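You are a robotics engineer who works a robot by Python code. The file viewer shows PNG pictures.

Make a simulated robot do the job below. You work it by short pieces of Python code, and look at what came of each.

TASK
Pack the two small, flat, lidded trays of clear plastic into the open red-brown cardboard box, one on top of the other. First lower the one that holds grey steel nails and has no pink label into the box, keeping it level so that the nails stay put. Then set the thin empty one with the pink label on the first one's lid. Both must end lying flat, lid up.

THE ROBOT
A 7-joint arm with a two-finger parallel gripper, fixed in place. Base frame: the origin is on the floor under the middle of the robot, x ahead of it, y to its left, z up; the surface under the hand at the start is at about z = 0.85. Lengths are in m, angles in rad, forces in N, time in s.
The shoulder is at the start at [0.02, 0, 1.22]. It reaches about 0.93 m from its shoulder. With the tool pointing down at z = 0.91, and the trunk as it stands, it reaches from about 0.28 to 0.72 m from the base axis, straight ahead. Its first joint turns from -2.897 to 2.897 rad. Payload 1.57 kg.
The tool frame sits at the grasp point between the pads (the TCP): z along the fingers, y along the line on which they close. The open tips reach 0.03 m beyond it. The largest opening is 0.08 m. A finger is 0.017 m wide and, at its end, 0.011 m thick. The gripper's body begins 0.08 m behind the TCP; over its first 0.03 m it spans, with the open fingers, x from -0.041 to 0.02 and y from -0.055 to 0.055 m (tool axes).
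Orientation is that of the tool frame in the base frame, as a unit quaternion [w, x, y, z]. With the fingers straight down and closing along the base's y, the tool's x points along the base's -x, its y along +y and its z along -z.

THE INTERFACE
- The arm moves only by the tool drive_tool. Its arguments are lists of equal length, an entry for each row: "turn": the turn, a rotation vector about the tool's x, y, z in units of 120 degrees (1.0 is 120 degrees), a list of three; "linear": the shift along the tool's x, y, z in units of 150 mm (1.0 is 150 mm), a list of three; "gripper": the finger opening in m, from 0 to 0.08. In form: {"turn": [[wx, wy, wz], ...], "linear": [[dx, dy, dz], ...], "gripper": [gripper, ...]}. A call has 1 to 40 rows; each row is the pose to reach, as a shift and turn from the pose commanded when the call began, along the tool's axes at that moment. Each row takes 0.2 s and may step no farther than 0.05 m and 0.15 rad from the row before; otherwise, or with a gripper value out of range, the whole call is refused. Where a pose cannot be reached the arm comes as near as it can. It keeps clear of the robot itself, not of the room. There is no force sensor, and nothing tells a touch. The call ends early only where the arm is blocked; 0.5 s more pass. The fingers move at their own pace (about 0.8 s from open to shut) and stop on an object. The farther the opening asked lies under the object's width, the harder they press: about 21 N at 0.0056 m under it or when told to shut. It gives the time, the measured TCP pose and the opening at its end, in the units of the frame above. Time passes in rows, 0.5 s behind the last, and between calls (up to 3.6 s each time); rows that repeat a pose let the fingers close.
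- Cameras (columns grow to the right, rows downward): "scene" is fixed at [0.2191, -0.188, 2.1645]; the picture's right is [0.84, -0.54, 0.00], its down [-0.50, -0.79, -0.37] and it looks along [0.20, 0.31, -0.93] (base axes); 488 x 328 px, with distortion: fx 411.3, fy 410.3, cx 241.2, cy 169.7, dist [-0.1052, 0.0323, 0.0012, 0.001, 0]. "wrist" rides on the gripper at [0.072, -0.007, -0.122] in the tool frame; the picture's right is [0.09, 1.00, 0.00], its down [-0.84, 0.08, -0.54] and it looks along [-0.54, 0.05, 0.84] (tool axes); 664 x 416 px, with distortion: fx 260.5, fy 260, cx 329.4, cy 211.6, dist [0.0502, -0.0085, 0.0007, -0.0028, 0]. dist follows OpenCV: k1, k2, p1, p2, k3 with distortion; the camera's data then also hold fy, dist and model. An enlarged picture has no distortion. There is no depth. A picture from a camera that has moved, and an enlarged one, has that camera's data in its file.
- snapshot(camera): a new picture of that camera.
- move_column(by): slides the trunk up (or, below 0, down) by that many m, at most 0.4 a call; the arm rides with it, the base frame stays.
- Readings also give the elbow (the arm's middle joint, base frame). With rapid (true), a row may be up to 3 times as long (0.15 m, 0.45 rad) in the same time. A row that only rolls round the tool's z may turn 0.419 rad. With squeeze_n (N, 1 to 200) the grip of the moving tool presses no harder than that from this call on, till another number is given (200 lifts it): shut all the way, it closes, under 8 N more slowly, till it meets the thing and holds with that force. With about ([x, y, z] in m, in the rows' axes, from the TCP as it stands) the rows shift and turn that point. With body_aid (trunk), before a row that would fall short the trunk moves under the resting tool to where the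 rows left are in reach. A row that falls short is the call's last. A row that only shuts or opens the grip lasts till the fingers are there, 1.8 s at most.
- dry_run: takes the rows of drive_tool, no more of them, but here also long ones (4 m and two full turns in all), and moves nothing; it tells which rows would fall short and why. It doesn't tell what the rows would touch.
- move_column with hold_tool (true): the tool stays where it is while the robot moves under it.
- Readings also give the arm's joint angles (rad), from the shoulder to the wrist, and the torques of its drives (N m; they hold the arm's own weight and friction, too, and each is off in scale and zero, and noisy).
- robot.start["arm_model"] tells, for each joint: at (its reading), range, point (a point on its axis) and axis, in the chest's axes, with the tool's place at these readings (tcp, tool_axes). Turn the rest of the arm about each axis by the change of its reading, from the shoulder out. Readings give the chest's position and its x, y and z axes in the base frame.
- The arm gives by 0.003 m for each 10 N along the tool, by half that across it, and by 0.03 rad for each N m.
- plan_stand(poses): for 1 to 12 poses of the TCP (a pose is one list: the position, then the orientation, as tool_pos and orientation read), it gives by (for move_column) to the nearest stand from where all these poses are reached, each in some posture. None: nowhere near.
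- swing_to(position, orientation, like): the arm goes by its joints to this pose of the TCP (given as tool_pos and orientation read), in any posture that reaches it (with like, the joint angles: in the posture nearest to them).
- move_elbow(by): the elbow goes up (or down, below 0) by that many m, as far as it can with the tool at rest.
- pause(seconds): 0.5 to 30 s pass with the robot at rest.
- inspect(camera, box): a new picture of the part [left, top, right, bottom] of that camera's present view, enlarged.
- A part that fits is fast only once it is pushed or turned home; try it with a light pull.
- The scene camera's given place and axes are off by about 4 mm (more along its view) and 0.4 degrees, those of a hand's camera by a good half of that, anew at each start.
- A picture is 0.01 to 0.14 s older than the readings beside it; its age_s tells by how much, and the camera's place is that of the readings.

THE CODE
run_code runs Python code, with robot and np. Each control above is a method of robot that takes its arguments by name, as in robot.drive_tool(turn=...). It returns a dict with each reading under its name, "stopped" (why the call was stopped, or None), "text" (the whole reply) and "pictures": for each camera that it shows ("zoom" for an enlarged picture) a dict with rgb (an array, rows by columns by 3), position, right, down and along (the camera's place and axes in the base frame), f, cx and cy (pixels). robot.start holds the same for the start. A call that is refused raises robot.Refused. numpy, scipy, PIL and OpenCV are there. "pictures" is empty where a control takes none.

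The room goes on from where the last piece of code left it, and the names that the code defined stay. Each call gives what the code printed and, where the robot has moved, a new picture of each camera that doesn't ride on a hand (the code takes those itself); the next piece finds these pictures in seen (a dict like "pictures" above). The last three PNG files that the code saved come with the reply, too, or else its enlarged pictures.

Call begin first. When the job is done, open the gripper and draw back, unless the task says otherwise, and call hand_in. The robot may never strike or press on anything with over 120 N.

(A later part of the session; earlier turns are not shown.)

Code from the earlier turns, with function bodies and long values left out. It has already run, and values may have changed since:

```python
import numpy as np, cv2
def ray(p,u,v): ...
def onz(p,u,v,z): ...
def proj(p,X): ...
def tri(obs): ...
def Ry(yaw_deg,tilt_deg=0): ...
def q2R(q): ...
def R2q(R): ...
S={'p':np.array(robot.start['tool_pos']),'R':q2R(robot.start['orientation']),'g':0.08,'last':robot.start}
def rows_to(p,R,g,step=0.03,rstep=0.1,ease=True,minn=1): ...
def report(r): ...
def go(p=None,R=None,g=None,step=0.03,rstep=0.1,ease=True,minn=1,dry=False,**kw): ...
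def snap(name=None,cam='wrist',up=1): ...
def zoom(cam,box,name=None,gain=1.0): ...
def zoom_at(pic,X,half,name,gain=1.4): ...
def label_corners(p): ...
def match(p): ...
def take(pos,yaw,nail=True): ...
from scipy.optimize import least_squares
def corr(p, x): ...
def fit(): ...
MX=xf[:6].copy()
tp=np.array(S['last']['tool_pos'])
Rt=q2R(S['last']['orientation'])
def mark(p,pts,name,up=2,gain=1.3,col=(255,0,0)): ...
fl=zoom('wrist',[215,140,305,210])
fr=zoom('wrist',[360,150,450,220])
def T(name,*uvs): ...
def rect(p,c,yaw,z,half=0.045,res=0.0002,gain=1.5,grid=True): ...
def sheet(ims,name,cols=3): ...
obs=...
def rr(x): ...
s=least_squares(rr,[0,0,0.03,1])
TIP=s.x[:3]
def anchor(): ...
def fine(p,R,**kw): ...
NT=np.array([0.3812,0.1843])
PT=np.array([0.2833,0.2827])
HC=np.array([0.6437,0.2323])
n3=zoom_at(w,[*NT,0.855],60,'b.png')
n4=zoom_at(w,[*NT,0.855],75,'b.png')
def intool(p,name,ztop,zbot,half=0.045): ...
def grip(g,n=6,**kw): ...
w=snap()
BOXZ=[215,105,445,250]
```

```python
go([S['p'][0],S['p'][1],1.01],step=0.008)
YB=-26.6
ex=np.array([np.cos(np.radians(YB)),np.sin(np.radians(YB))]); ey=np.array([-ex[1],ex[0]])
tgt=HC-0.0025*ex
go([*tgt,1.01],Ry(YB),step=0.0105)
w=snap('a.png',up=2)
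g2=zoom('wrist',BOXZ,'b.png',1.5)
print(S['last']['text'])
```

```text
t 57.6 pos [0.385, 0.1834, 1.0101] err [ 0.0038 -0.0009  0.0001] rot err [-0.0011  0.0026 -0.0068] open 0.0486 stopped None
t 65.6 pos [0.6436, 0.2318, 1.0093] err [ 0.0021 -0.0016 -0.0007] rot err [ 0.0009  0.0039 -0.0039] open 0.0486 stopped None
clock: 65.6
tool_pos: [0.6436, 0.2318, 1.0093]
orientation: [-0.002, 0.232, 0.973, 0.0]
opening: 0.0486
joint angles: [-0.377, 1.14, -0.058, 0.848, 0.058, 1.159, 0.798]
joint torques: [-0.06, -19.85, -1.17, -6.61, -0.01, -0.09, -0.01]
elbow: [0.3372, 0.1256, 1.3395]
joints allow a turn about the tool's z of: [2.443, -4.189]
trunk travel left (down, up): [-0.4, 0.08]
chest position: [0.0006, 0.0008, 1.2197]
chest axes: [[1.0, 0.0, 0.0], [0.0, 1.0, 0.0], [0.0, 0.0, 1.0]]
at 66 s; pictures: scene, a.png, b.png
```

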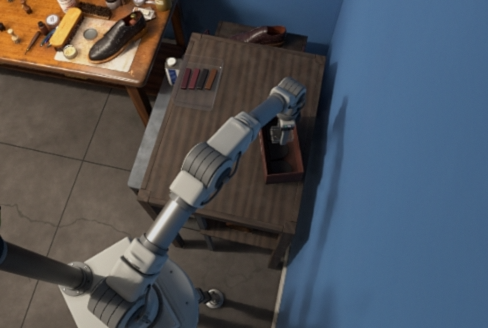

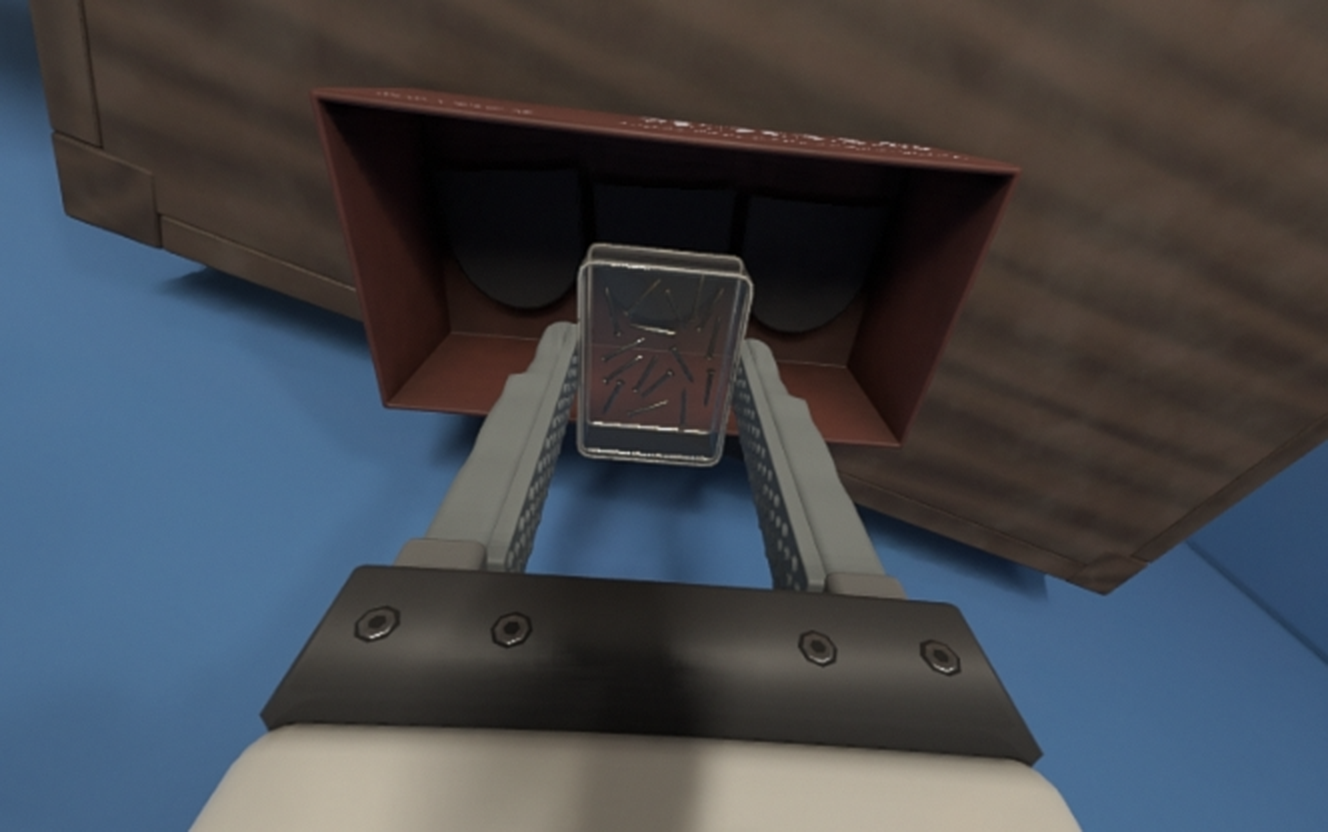

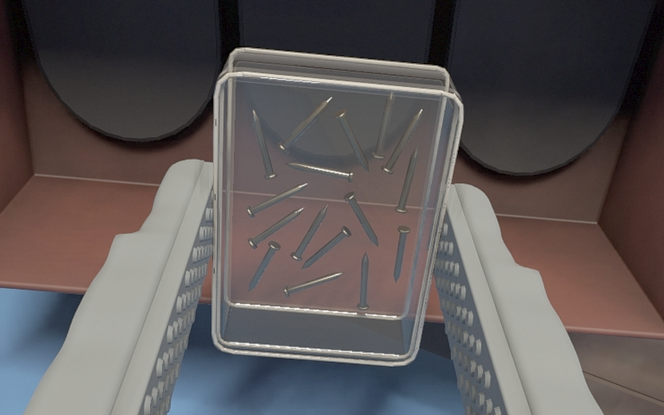

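```python
go([*tgt,0.91],Ry(YB),step=0.007)
w=snap('a.png',up=2)
g3=zoom('wrist',[180,70,480,258]);mark(g3,np.zeros((1,3)),'b.png',gain=2.0)
intool(g3,'c.png',0.859,S['last']['tool_pos'][2]-0.038,half=0.05)
print(S['last']['joint torques'])
```

```text
t 70.2 pos [0.6417, 0.2281, 0.9098] err [ 0.0002 -0.0053 -0.0002] rot err [ 0.0009  0.0039 -0.0039] open 0.0486 stopped None
tip centre [0.6408 0.2292 0.8761] yaw -26.82224705414167
[0.15, -20.54, -1.34, -5.65, 0.02, -0.18, -0.03]
at 70 s; pictures: scene, a.png, b.png, c.png
```

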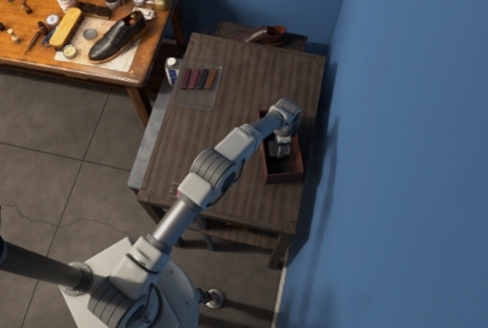

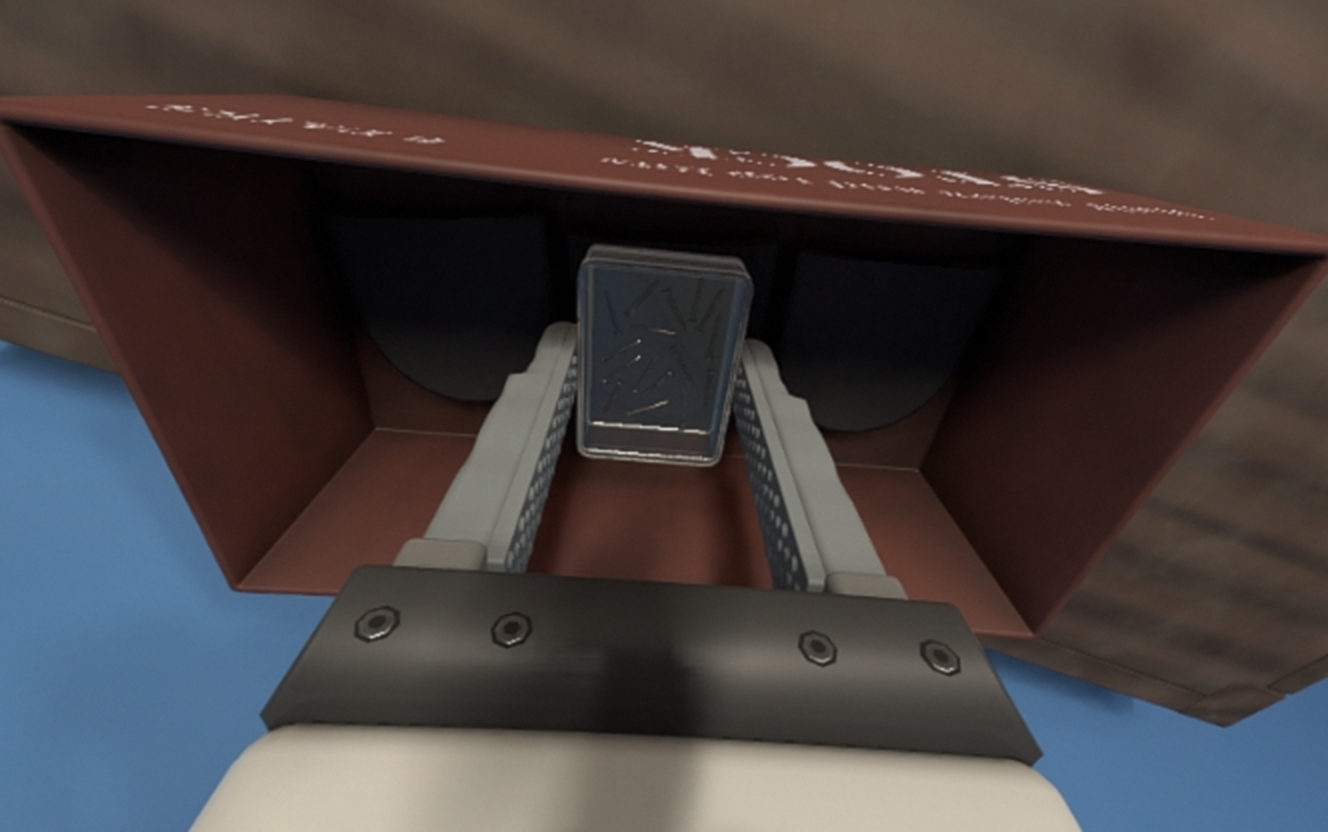

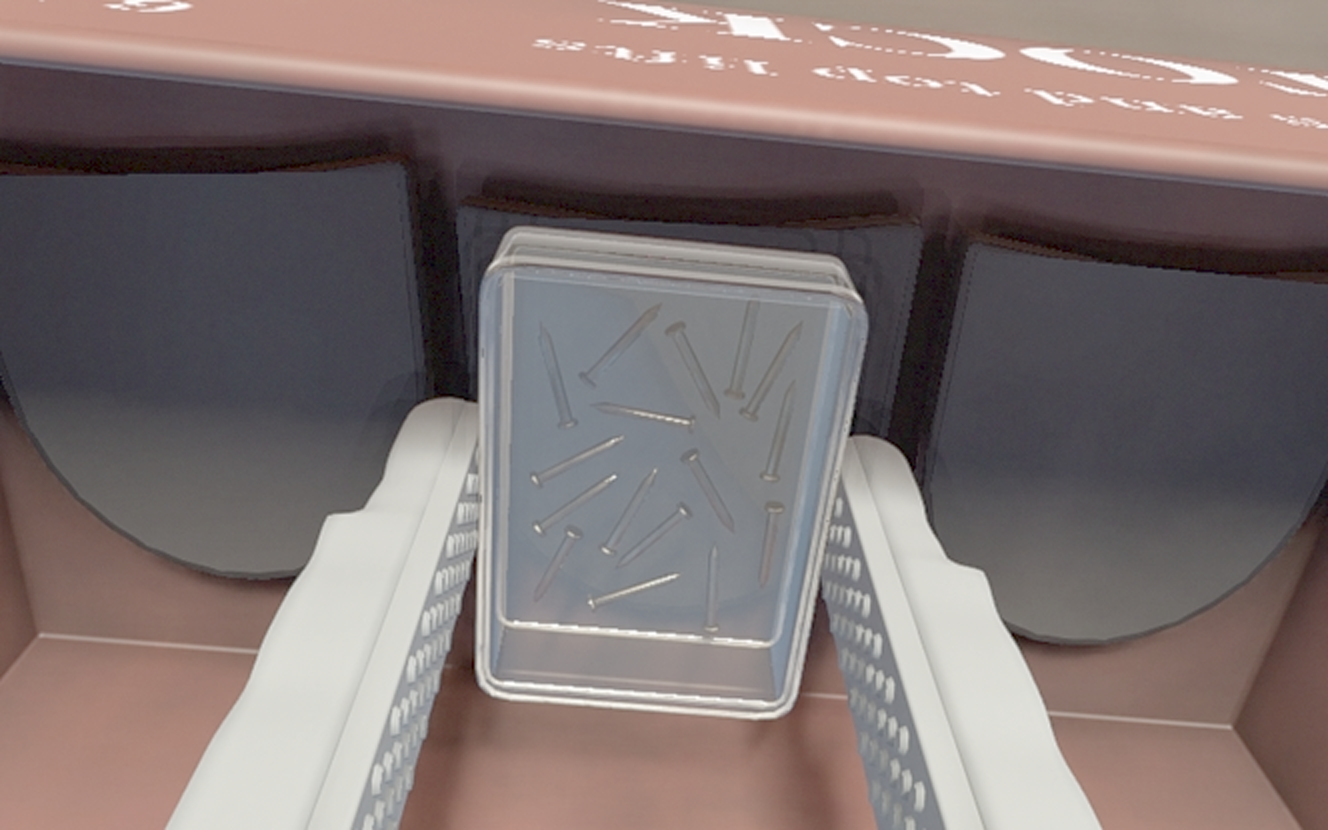

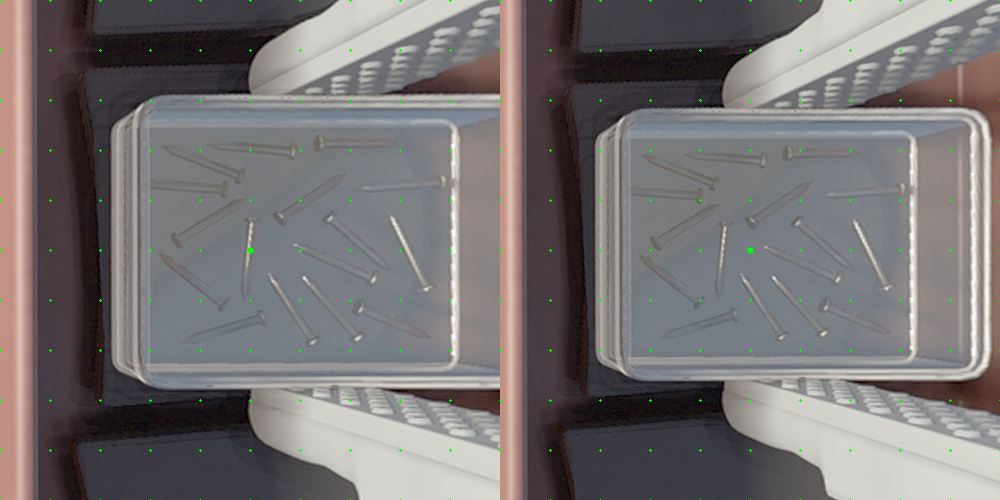

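```python
tgt=tgt+0.0028*ey+0.0005*ex
go([*tgt,0.902],Ry(YB),step=0.003)
print(S['last']['joint torques'])
tq0=S['last']['joint torques'][1]
pics=[]
for z in [0.9005,0.899,0.898,0.897,0.896,0.895]:
    go([*tgt,z],minn=2)
    tq=S['last']['joint torques']; print(z,tq)
    pics.append(zoom('wrist',[180,70,480,258]))
    if tq[1]-tq0>1.3: break
mark(pics[-1],np.zeros((1,3)),'b.png',gain=2.0)
intool(pics[-1],'c.png',0.859,0.878,half=0.05)
```

```text
t 71.3 pos [0.6443, 0.2331, 0.9008] err [ 0.0011 -0.0026 -0.0012] rot err [-0.001   0.0044 -0.0039] open 0.0486 stopped None
[-0.35, -20.78, -1.18, -5.79, -0.02, -0.19, -0.03]
t 71.9 pos [0.6451, 0.2333, 0.8992] err [ 0.0019 -0.0024 -0.0013] rot err [-0.001   0.0044 -0.0039] open 0.0486 stopped None
0.9005 [-0.17, -20.65, -1.33, -5.87, 0.01, -0.21, -0.07]
t 72.6 pos [0.6434, 0.2341, 0.8977] err [ 0.0002 -0.0016 -0.0013] rot err [-0.001   0.0044 -0.0039] open 0.0486 stopped None
0.899 [0.09, -20.64, -1.25, -5.82, 0.06, -0.18, -0.05]
t 73.3 pos [0.6429, 0.2327, 0.8966] err [-0.0003 -0.003  -0.0014] rot err [ 0.0009  0.0039 -0.0039] open 0.0486 stopped None
0.898 [0.31, -20.72, -1.14, -5.67, 0.06, -0.2, -0.1]
t 74.0 pos [0.6434, 0.2337, 0.8966] err [ 0.0002 -0.002  -0.0004] rot err [-0.001   0.0044 -0.0039] open 0.0486 stopped None
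0.897 [-0.6, -20.48, -1.29, -5.43, -0.09, -0.23, -0.05]
t 74.7 pos [0.6437, 0.2341, 0.8964] err [ 0.0005 -0.0016  0.0004] rot err [-0.0015  0.0024 -0.0039] open 0.0486 stopped None
0.896 [-1.74, -19.76, -0.67, -5.02, 0.28, -0.37, 0.0]
t 75.2 pos [0.6424, 0.2328, 0.897] err [-0.0008 -0.0029  0.002 ] rot err [ 0.0005  0.0019 -0.0039] open 0.0486 stopped None
0.895 [0.04, -17.82, -0.89, -5.11, 0.2, -0.26, -0.13]
tip centre [0.6415 0.2339 0.8633] yaw -26.822169537232494
at 75 s; pictures: scene, b.png, c.png
```

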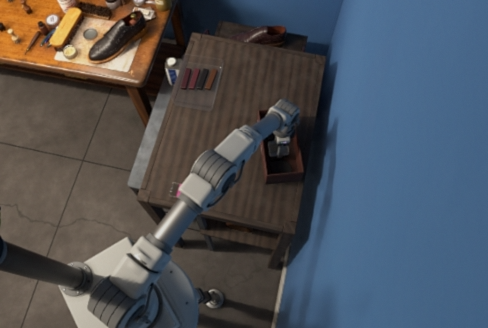

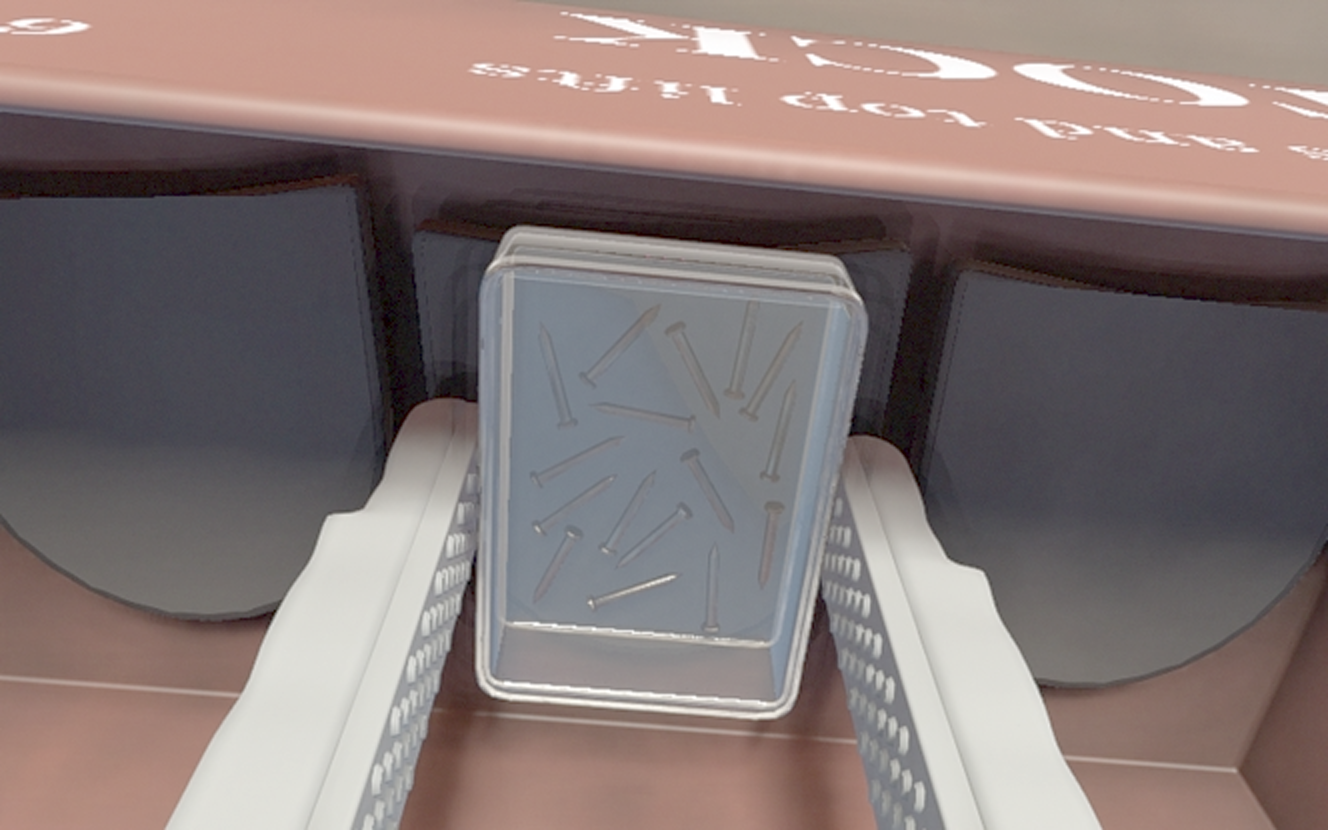

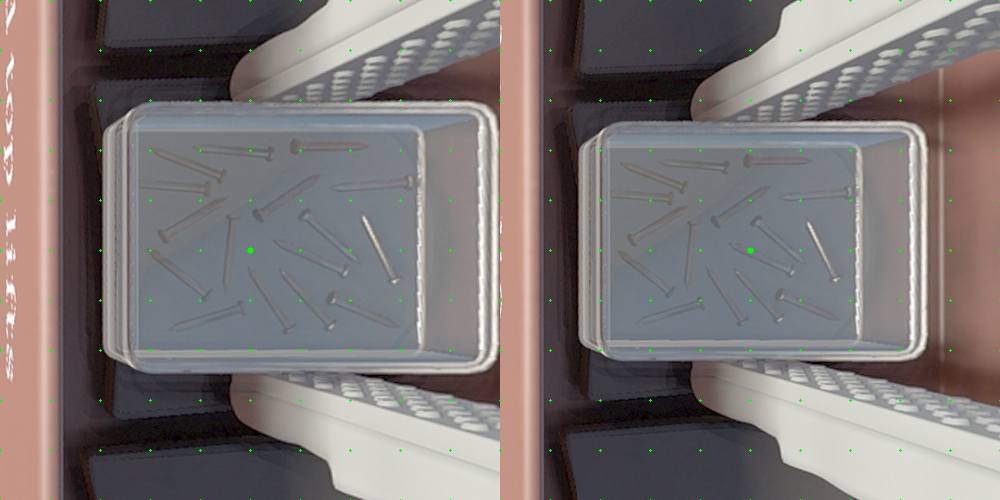

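```python
go([*tgt,0.8968],minn=2); print(S['last']['joint torques'])
grip(0.054,n=3)
grip(0.066,n=3)
r1=zoom('wrist',[180,70,480,258]);mark(r1,np.zeros((1,3)),'a.png',gain=2.0)
go([*tgt,0.94],step=0.008)
w=snap()
r2=zoom_at(w,[*HC,0.87],70,None);mark(r2,np.zeros((1,3)),'b.png',gain=2.0)
go([*tgt,1.02],step=0.015)
w=snap()
r3=zoom_at(w,[*HC,0.87],50,None)
sheet([rect(corr(p,MX),HC,YB,0.878,half=0.045,gain=2) for p in (r1,r2,r3)],'c.png',3)
```

```text
t 75.8 pos [0.6424, 0.233, 0.8972] err [-0.0008 -0.0027  0.0004] rot err [-0.0015  0.0024 -0.0039] open 0.0486 stopped None
[-0.55, -19.98, -0.96, -5.38, 0.1, -0.08, -0.03]
t 76.8 pos [0.6438, 0.2335, 0.8958] err [ 0.0006 -0.0022 -0.001 ] rot err [-0.0015  0.0024 -0.0039] open 0.0546 stopped None
t 77.8 pos [0.6438, 0.2335, 0.8958] err [ 0.0006 -0.0022 -0.001 ] rot err [-0.0015  0.0024 -0.0039] open 0.0666 stopped None
t 79.9 pos [0.6424, 0.2342, 0.9383] err [-0.0008 -0.0015 -0.0017] rot err [-0.0015  0.0024 -0.0039] open 0.0666 stopped None
t 82.2 pos [0.6428, 0.2347, 1.0178] err [-0.0004 -0.001  -0.0022] rot err [-0.0015  0.0024 -0.0039] open 0.0666 stopped None
at 82 s; pictures: scene, a.png, b.png, c.png
```

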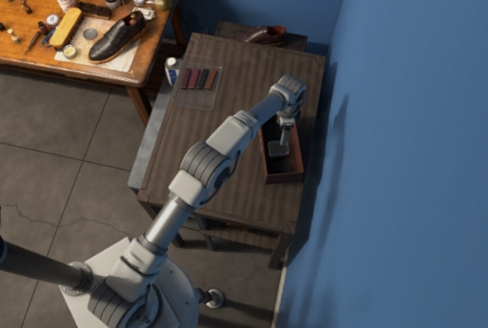

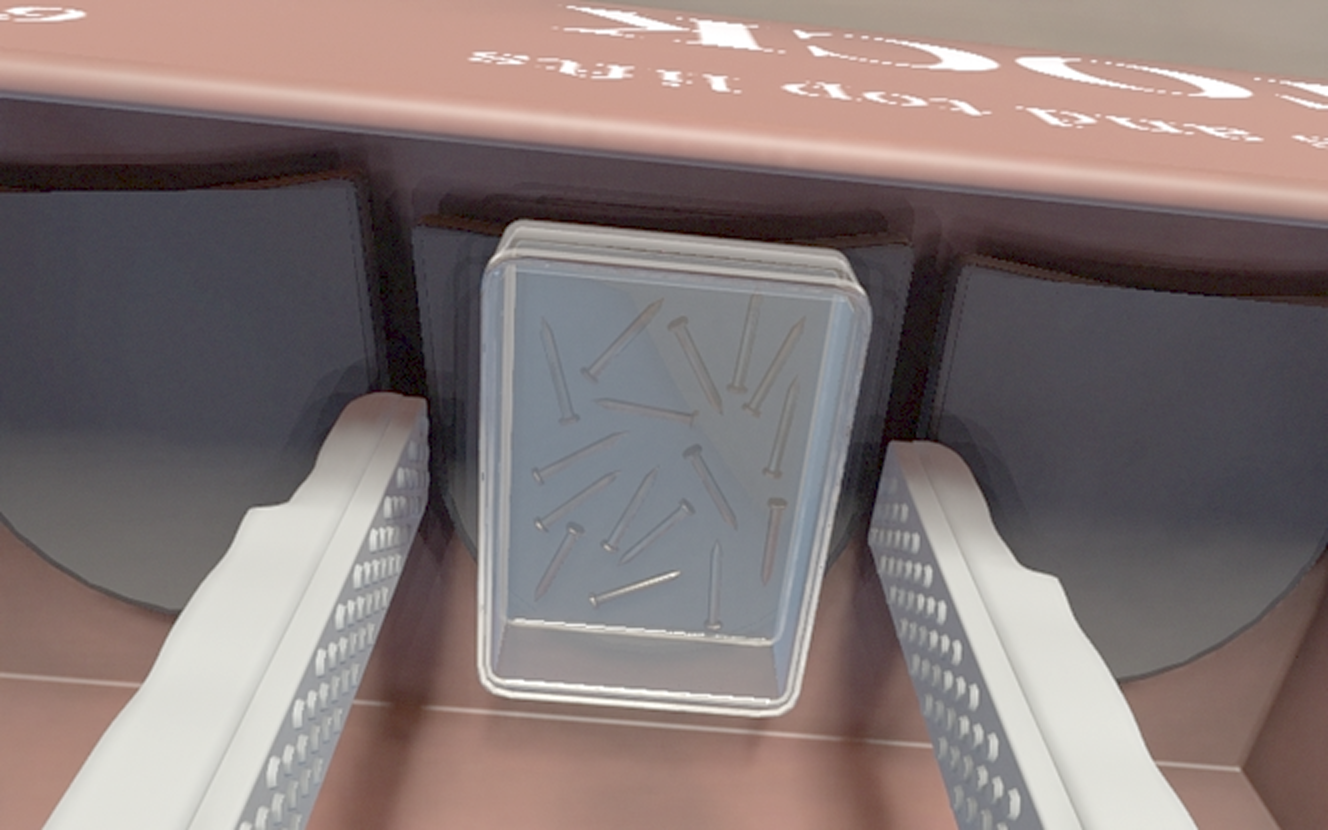

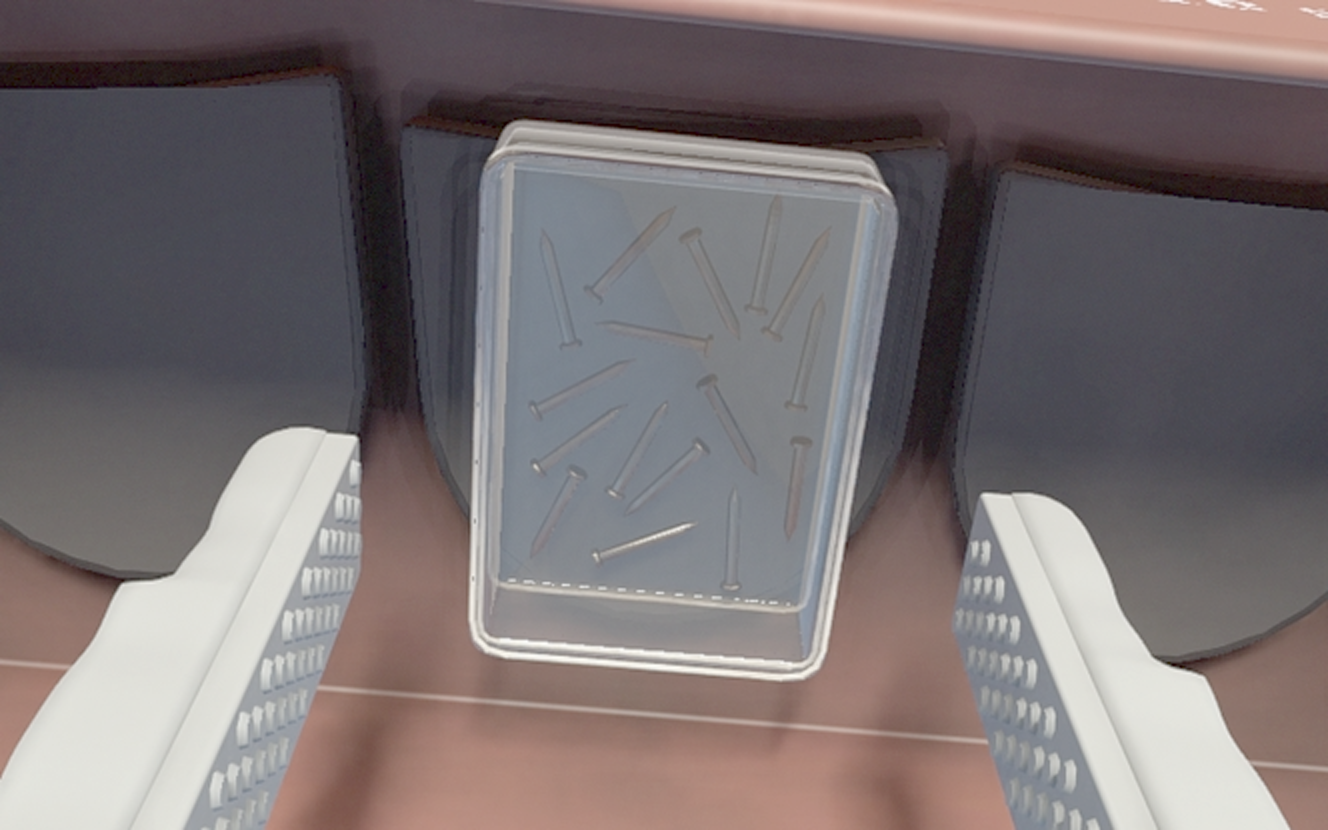

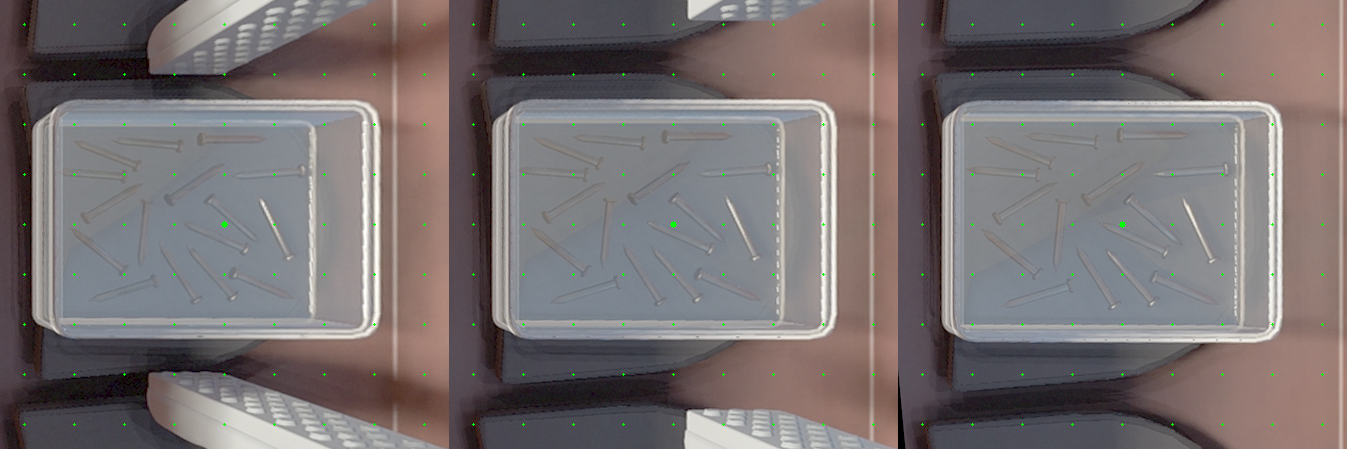

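```python
go([*PT,1.02],Ry(-45))
go([*PT,0.905],Ry(-45),step=0.015)
w=snap('a.png',up=2)
q1=zoom('wrist',[200,80,460,243],'b.png',1.4)
intool(q1,'c.png',0.8575,0.8465)
print(S['last']['text'])
```

```text
t 86.3 pos [0.2852, 0.2826, 1.0204] err [ 0.0019 -0.0001  0.0004] rot err [ 0.0008  0.0018 -0.0005] open 0.0666 stopped None
t 89.1 pos [0.2836, 0.2824, 0.9047] err [ 0.0003 -0.0003 -0.0003] rot err [-0.0029  0.0034 -0.0076] open 0.0666 stopped None
tip centre [0.2831 0.2836 0.871 ] yaw -45.43378183361818
clock: 89.1
tool_pos: [0.2836, 0.2824, 0.9047]
orientation: [-0.001, 0.386, 0.922, -0.002]
opening: 0.0666
joint angles: [-0.876, 0.778, -0.066, 2.136, 0.199, 0.237, 1.428]
joint torques: [0.18, -13.07, -1.03, -2.14, 0.01, -0.23, 0.0]
elbow: [0.1992, 0.2085, 1.4516]
joints allow a turn about the tool's z of: [2.443, -5.76]
trunk travel left (down, up): [-0.4, 0.08]
chest position: [0.0006, 0.0006, 1.2206]
chest axes: [[1.0, 0.0, 0.0], [0.0, 1.0, 0.0], [0.0, 0.0, 1.0]]
at 89 s; pictures: scene, a.png, b.png, c.png
```

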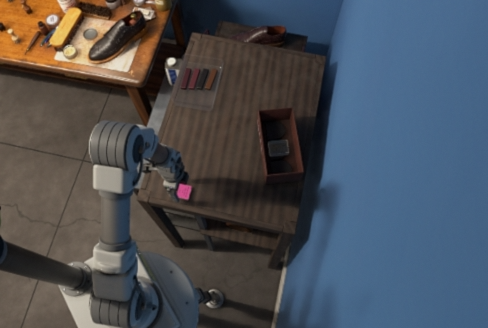

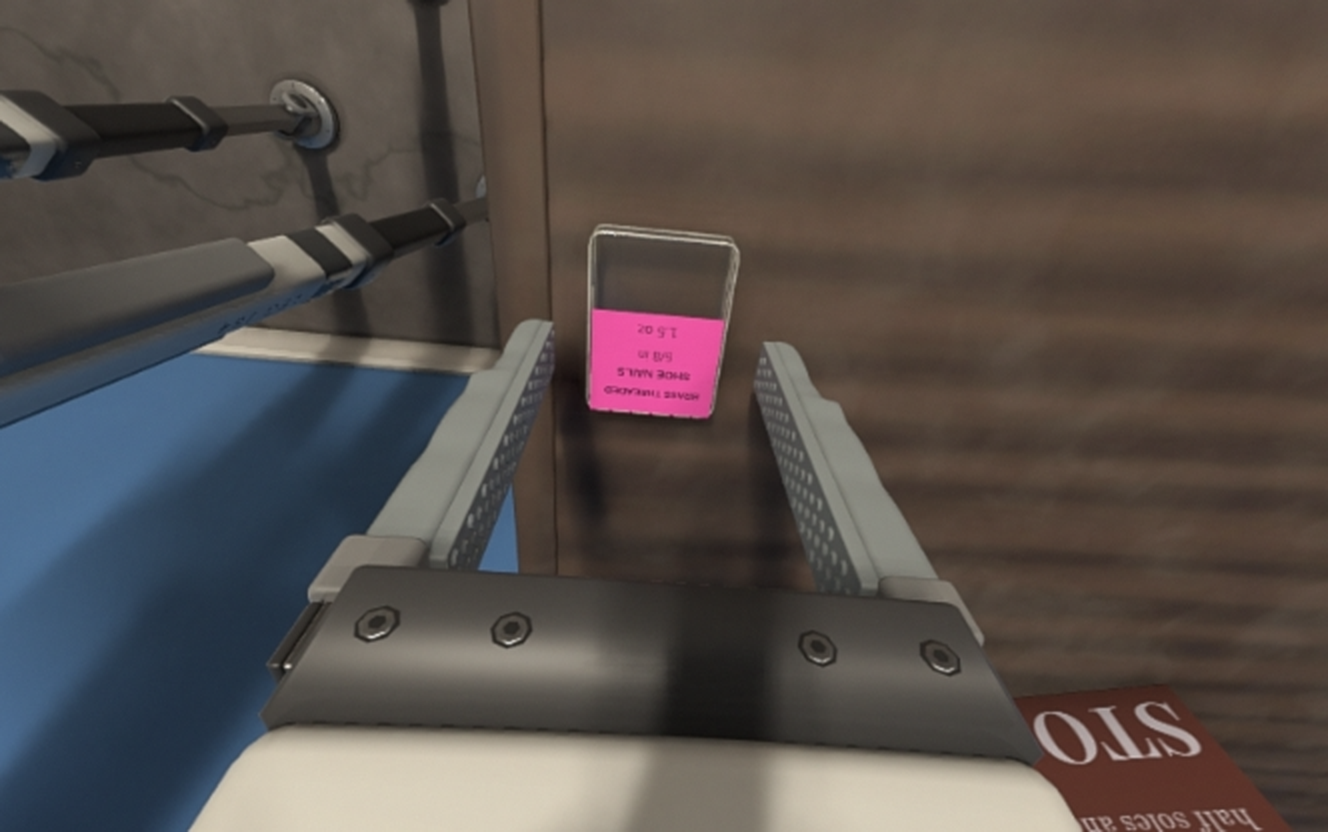

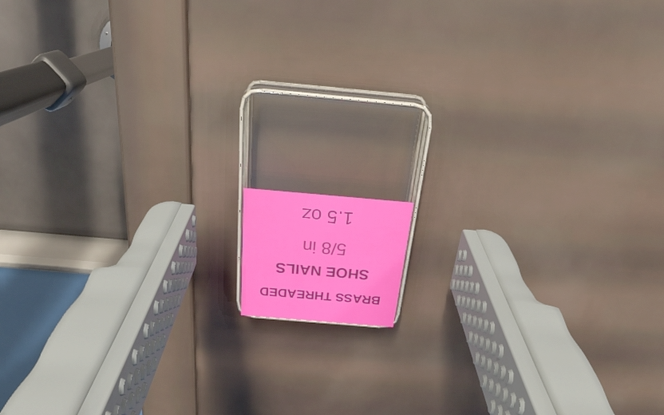

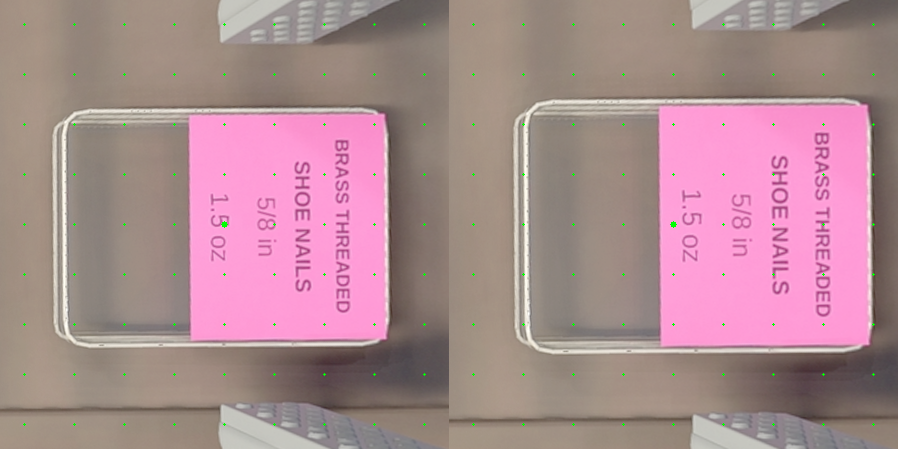

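```python
go([*PT,0.888],Ry(-44.7),step=0.005); print(S['last']['joint torques'])
go([*PT,0.883],step=0.003); print(S['last']['joint torques'])
grip(0.055,n=3)
q2=zoom('wrist',BOXZ,'b.png',1.4)
intool(q2,'c.png',0.8575,0.8465)
```

```text
t 90.7 pos [0.2842, 0.2823, 0.8882] err [ 0.0009 -0.0004  0.0002] rot err [-0.0037  0.0015 -0.0057] open 0.0666 stopped None
[-0.32, -13.24, -0.72, -1.81, 0.01, -0.19, 0.0]
t 91.4 pos [0.2849, 0.2826, 0.8843] err [ 0.0016 -0.0001  0.0013] rot err [-0.0037  0.0015 -0.0057] open 0.0666 stopped None
[0.23, -13.44, -1.32, -1.85, 0.05, -0.27, -0.02]
t 92.6 pos [0.2849, 0.2826, 0.8843] err [ 0.0016 -0.0001  0.0013] rot err [-0.0037  0.0015 -0.0057] open 0.0548 stopped None
tip centre [0.2844 0.2837 0.8506] yaw -45.028063236701065
at 93 s; pictures: scene, b.png, c.png
```

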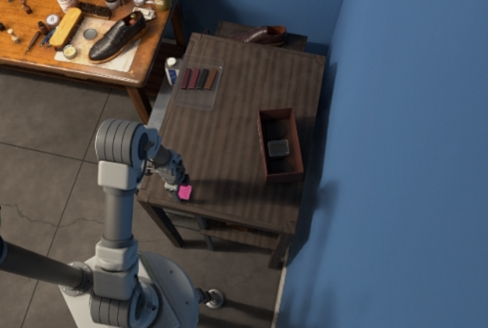

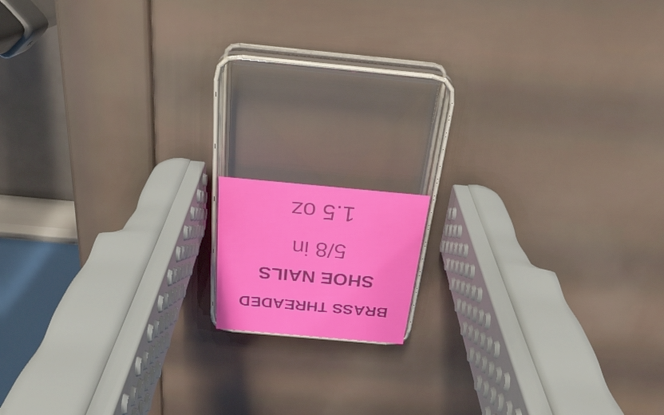

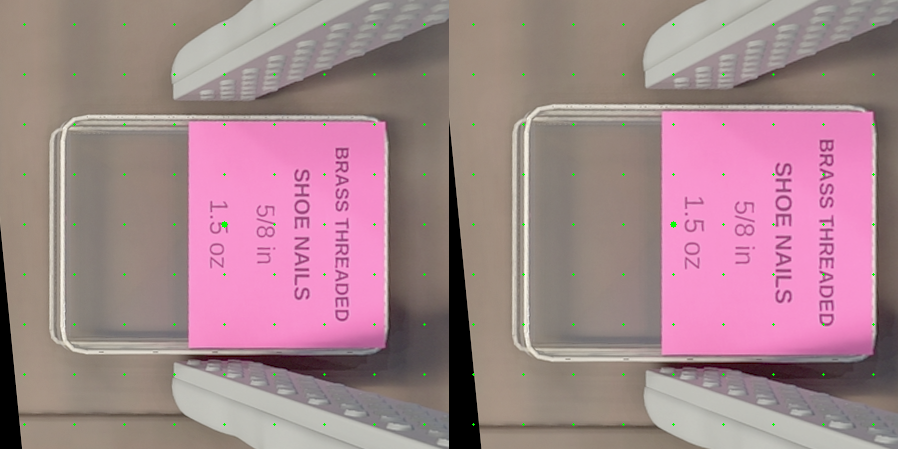

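```python
e45=np.array([1,1])/np.sqrt(2)
go([*(PT-0.001*e45),0.882],minn=2); print(S['last']['joint torques'])
grip(0.0,n=6,squeeze_n=8); print(S['last']['joint torques'])
zg2=S['last']['tool_pos'][2]
q3=zoom('wrist',BOXZ,'a.png',1.4)
go(S['p']+[0,0,0.015],step=0.004)
q4=zoom('wrist',BOXZ,'b.png',1.4)
```

```text
t 93.1 pos [0.2831, 0.281, 0.8813] err [ 0.0005 -0.001  -0.0007] rot err [-0.0037  0.0015 -0.0057] open 0.0548 stopped None
[0.03, -14.29, -0.9, -1.66, 0.0, -0.22, -0.07]
t 94.9 pos [0.2832, 0.2811, 0.8814] err [ 0.0006 -0.0009 -0.0006] rot err [-0.0037  0.0015 -0.0057] open 0.0484 stopped None
[-0.12, -13.68, -1.02, -2.42, -0.02, -0.1, -0.01]
t 96.4 pos [0.2833, 0.2813, 0.8973] err [ 0.0007 -0.0007  0.0003] rot err [-0.0037  0.0015 -0.0057] open 0.0484 stopped None
at 96 s; pictures: scene, a.png, b.png
```

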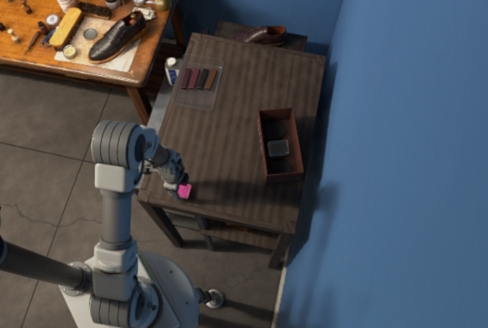

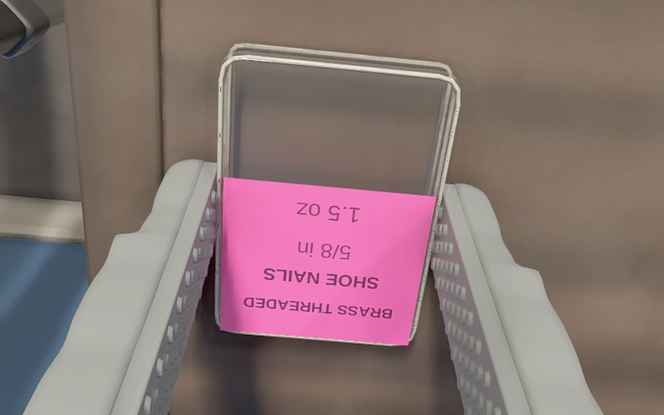

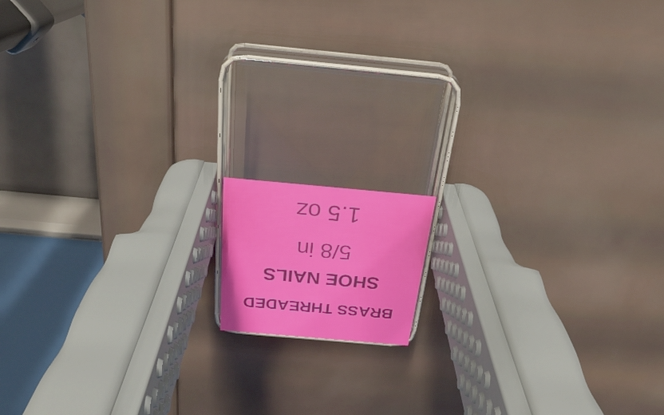

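```python
go([S['p'][0],S['p'][1],1.01],step=0.012)
tg2=tgt+0.001*ex
go([*tg2,1.01],Ry(YB),step=0.016)
q5=zoom('wrist',BOXZ,'a.png',1.6)
go([*tg2,0.924],step=0.008)
q6=zoom('wrist',BOXZ);mark(q6,np.zeros((1,3)),'b.png',gain=1.8)
zt=S['last']['tool_pos'][2]
intool(q6,'c.png',0.878,zt-(0.882-0.8575))
print(S['last']['joint torques'])
```

```text
t 99.8 pos [0.2833, 0.2808, 1.0112] err [ 0.0007 -0.0012  0.0012] rot err [-0.0037  0.0015 -0.0057] open 0.0484 stopped None
t 107.1 pos [0.6452, 0.2332, 1.0079] err [ 0.0011 -0.0021 -0.0021] rot err [ 0.0029  0.0034 -0.0063] open 0.0484 stopped None
t 110.8 pos [0.6455, 0.2319, 0.9222] err [ 0.0014 -0.0034 -0.0018] rot err [ 0.0029  0.0034 -0.0063] open 0.0484 stopped None
tip centre [0.6446 0.2331 0.8885] yaw -26.960125959933023
[0.22, -20.39, -0.68, -5.83, 0.07, -0.06, -0.07]
at 111 s; pictures: scene, a.png, b.png, c.png
```

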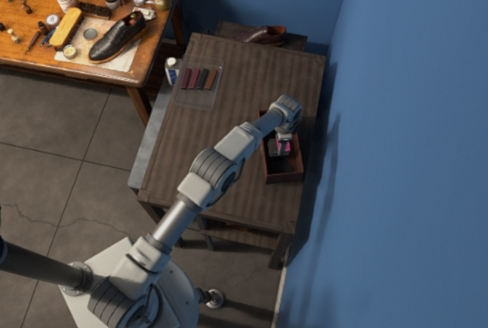

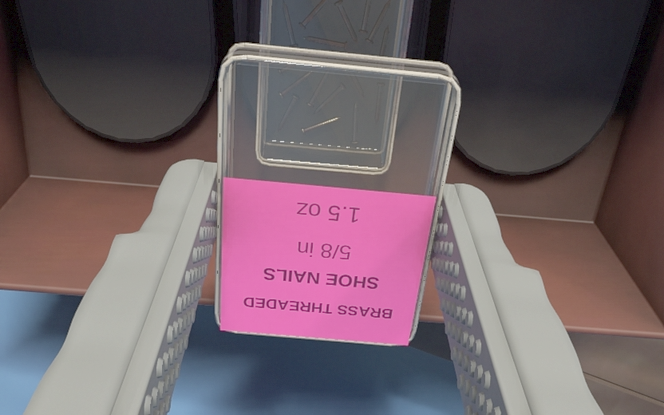

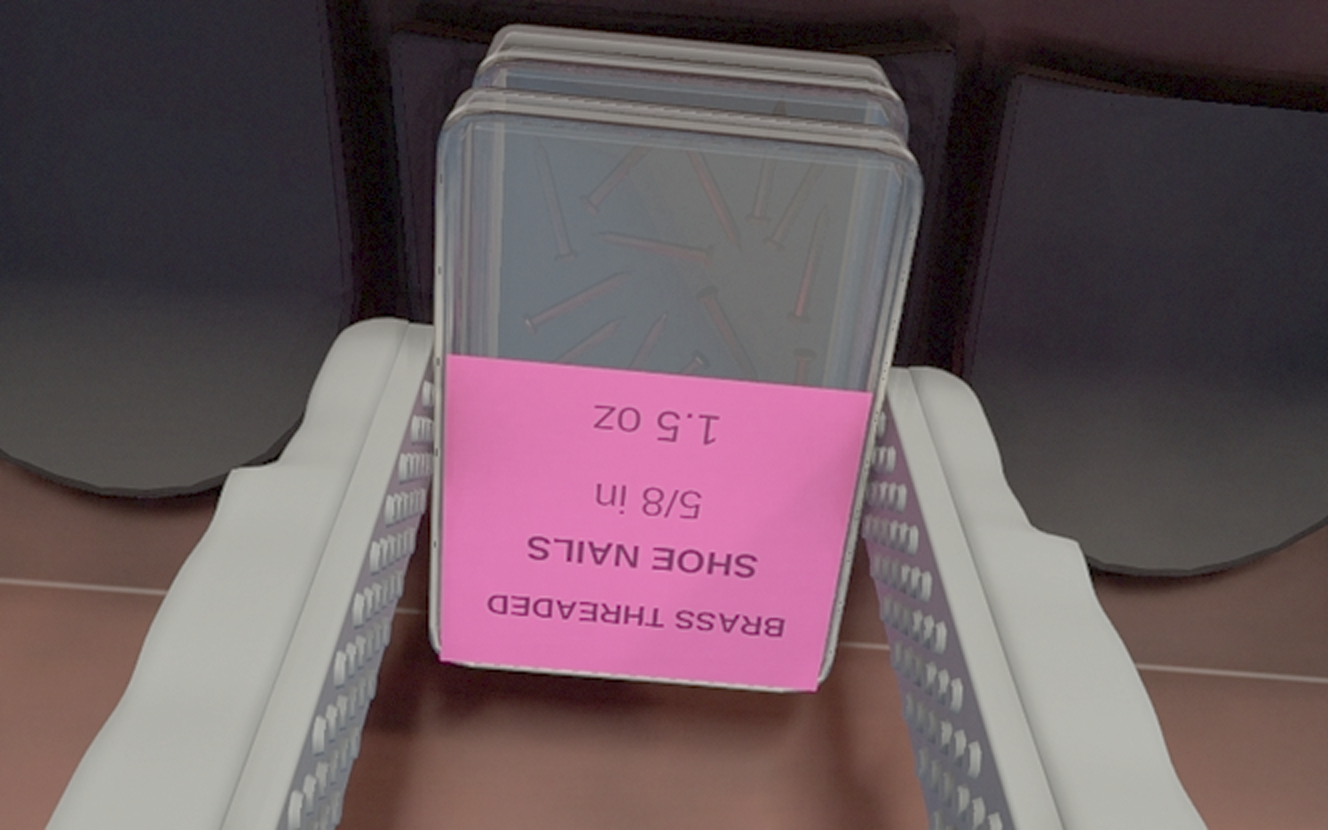

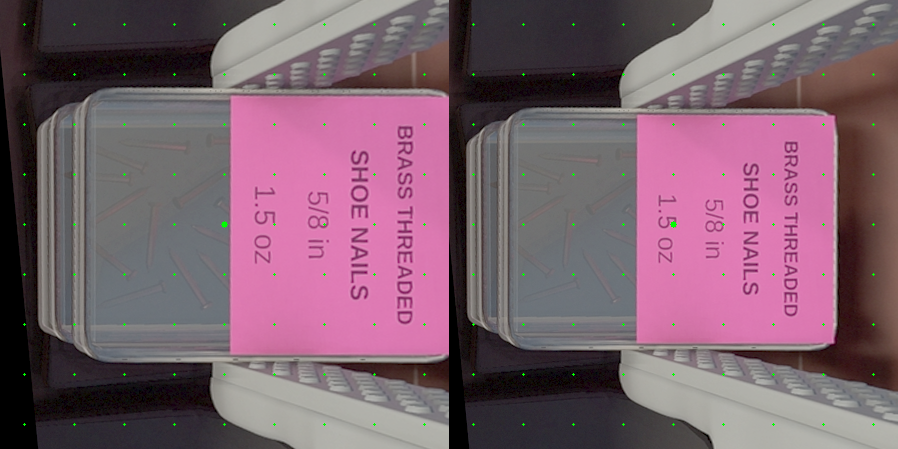

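```python
tg2=tg2-0.001*ex+0.0012*ey
go([*tg2,0.919],Ry(YB),step=0.003)
tq0=S['last']['joint torques'][1]; print(S['last']['joint torques'])
pics=[]
for z in [0.9175,0.916,0.915,0.914,0.913,0.912,0.911]:
    go([*tg2,z],minn=2)
    tq=S['last']['joint torques']; print(z,tq)
    pics.append(zoom('wrist',BOXZ))
    if tq[1]-tq0>1.1: break
mark(pics[-1],np.zeros((1,3)),'b.png',gain=1.8)
intool(pics[-1],'c.png',0.878,0.889)
```

```text
t 111.7 pos [0.6452, 0.233, 0.9187] err [ 0.0015 -0.0038 -0.0003] rot err [ 0.0029  0.0034 -0.0063] open 0.0484 stopped None
[-0.32, -20.73, -0.89, -6.16, 0.03, -0.18, -0.03]
t 112.3 pos [0.6448, 0.2331, 0.9159] err [ 0.0011 -0.0037 -0.0016] rot err [ 0.0009  0.0039 -0.0063] open 0.0484 stopped None
0.9175 [0.12, -21.3, -1.42, -5.69, 0.01, -0.2, -0.09]
t 112.9 pos [0.6455, 0.2345, 0.9151] err [ 0.0018 -0.0023 -0.0009] rot err [ 0.0009  0.0039 -0.0063] open 0.0484 stopped None
0.916 [0.06, -20.95, -1.05, -5.32, -0.02, -0.14, -0.04]
t 113.4 pos [0.6446, 0.2338, 0.9151] err [ 0.0009 -0.003   0.0001] rot err [ 0.0024  0.0015 -0.0063] open 0.0484 stopped None
0.915 [0.55, -20.36, -1.14, -5.08, -0.08, -0.2, -0.08]
t 113.9 pos [0.6437, 0.2342, 0.9139] err [-0.     -0.0026 -0.0001] rot err [-0.0015  0.0024 -0.0082] open 0.0484 stopped None
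0.914 [-0.4, -19.83, -0.94, -5.2, 0.14, -0.12, 0.02]
t 114.4 pos [0.6438, 0.2343, 0.9137] err [ 0.0001 -0.0025  0.0007] rot err [ 0.0009  0.0039 -0.0082] open 0.0484 stopped None
0.913 [0.1, -18.4, -1.22, -4.98, 0.06, -0.23, -0.12]
tip centre [0.6429 0.2354 0.88  ] yaw -27.071817089104353
at 114 s; pictures: scene, b.png, c.png
```

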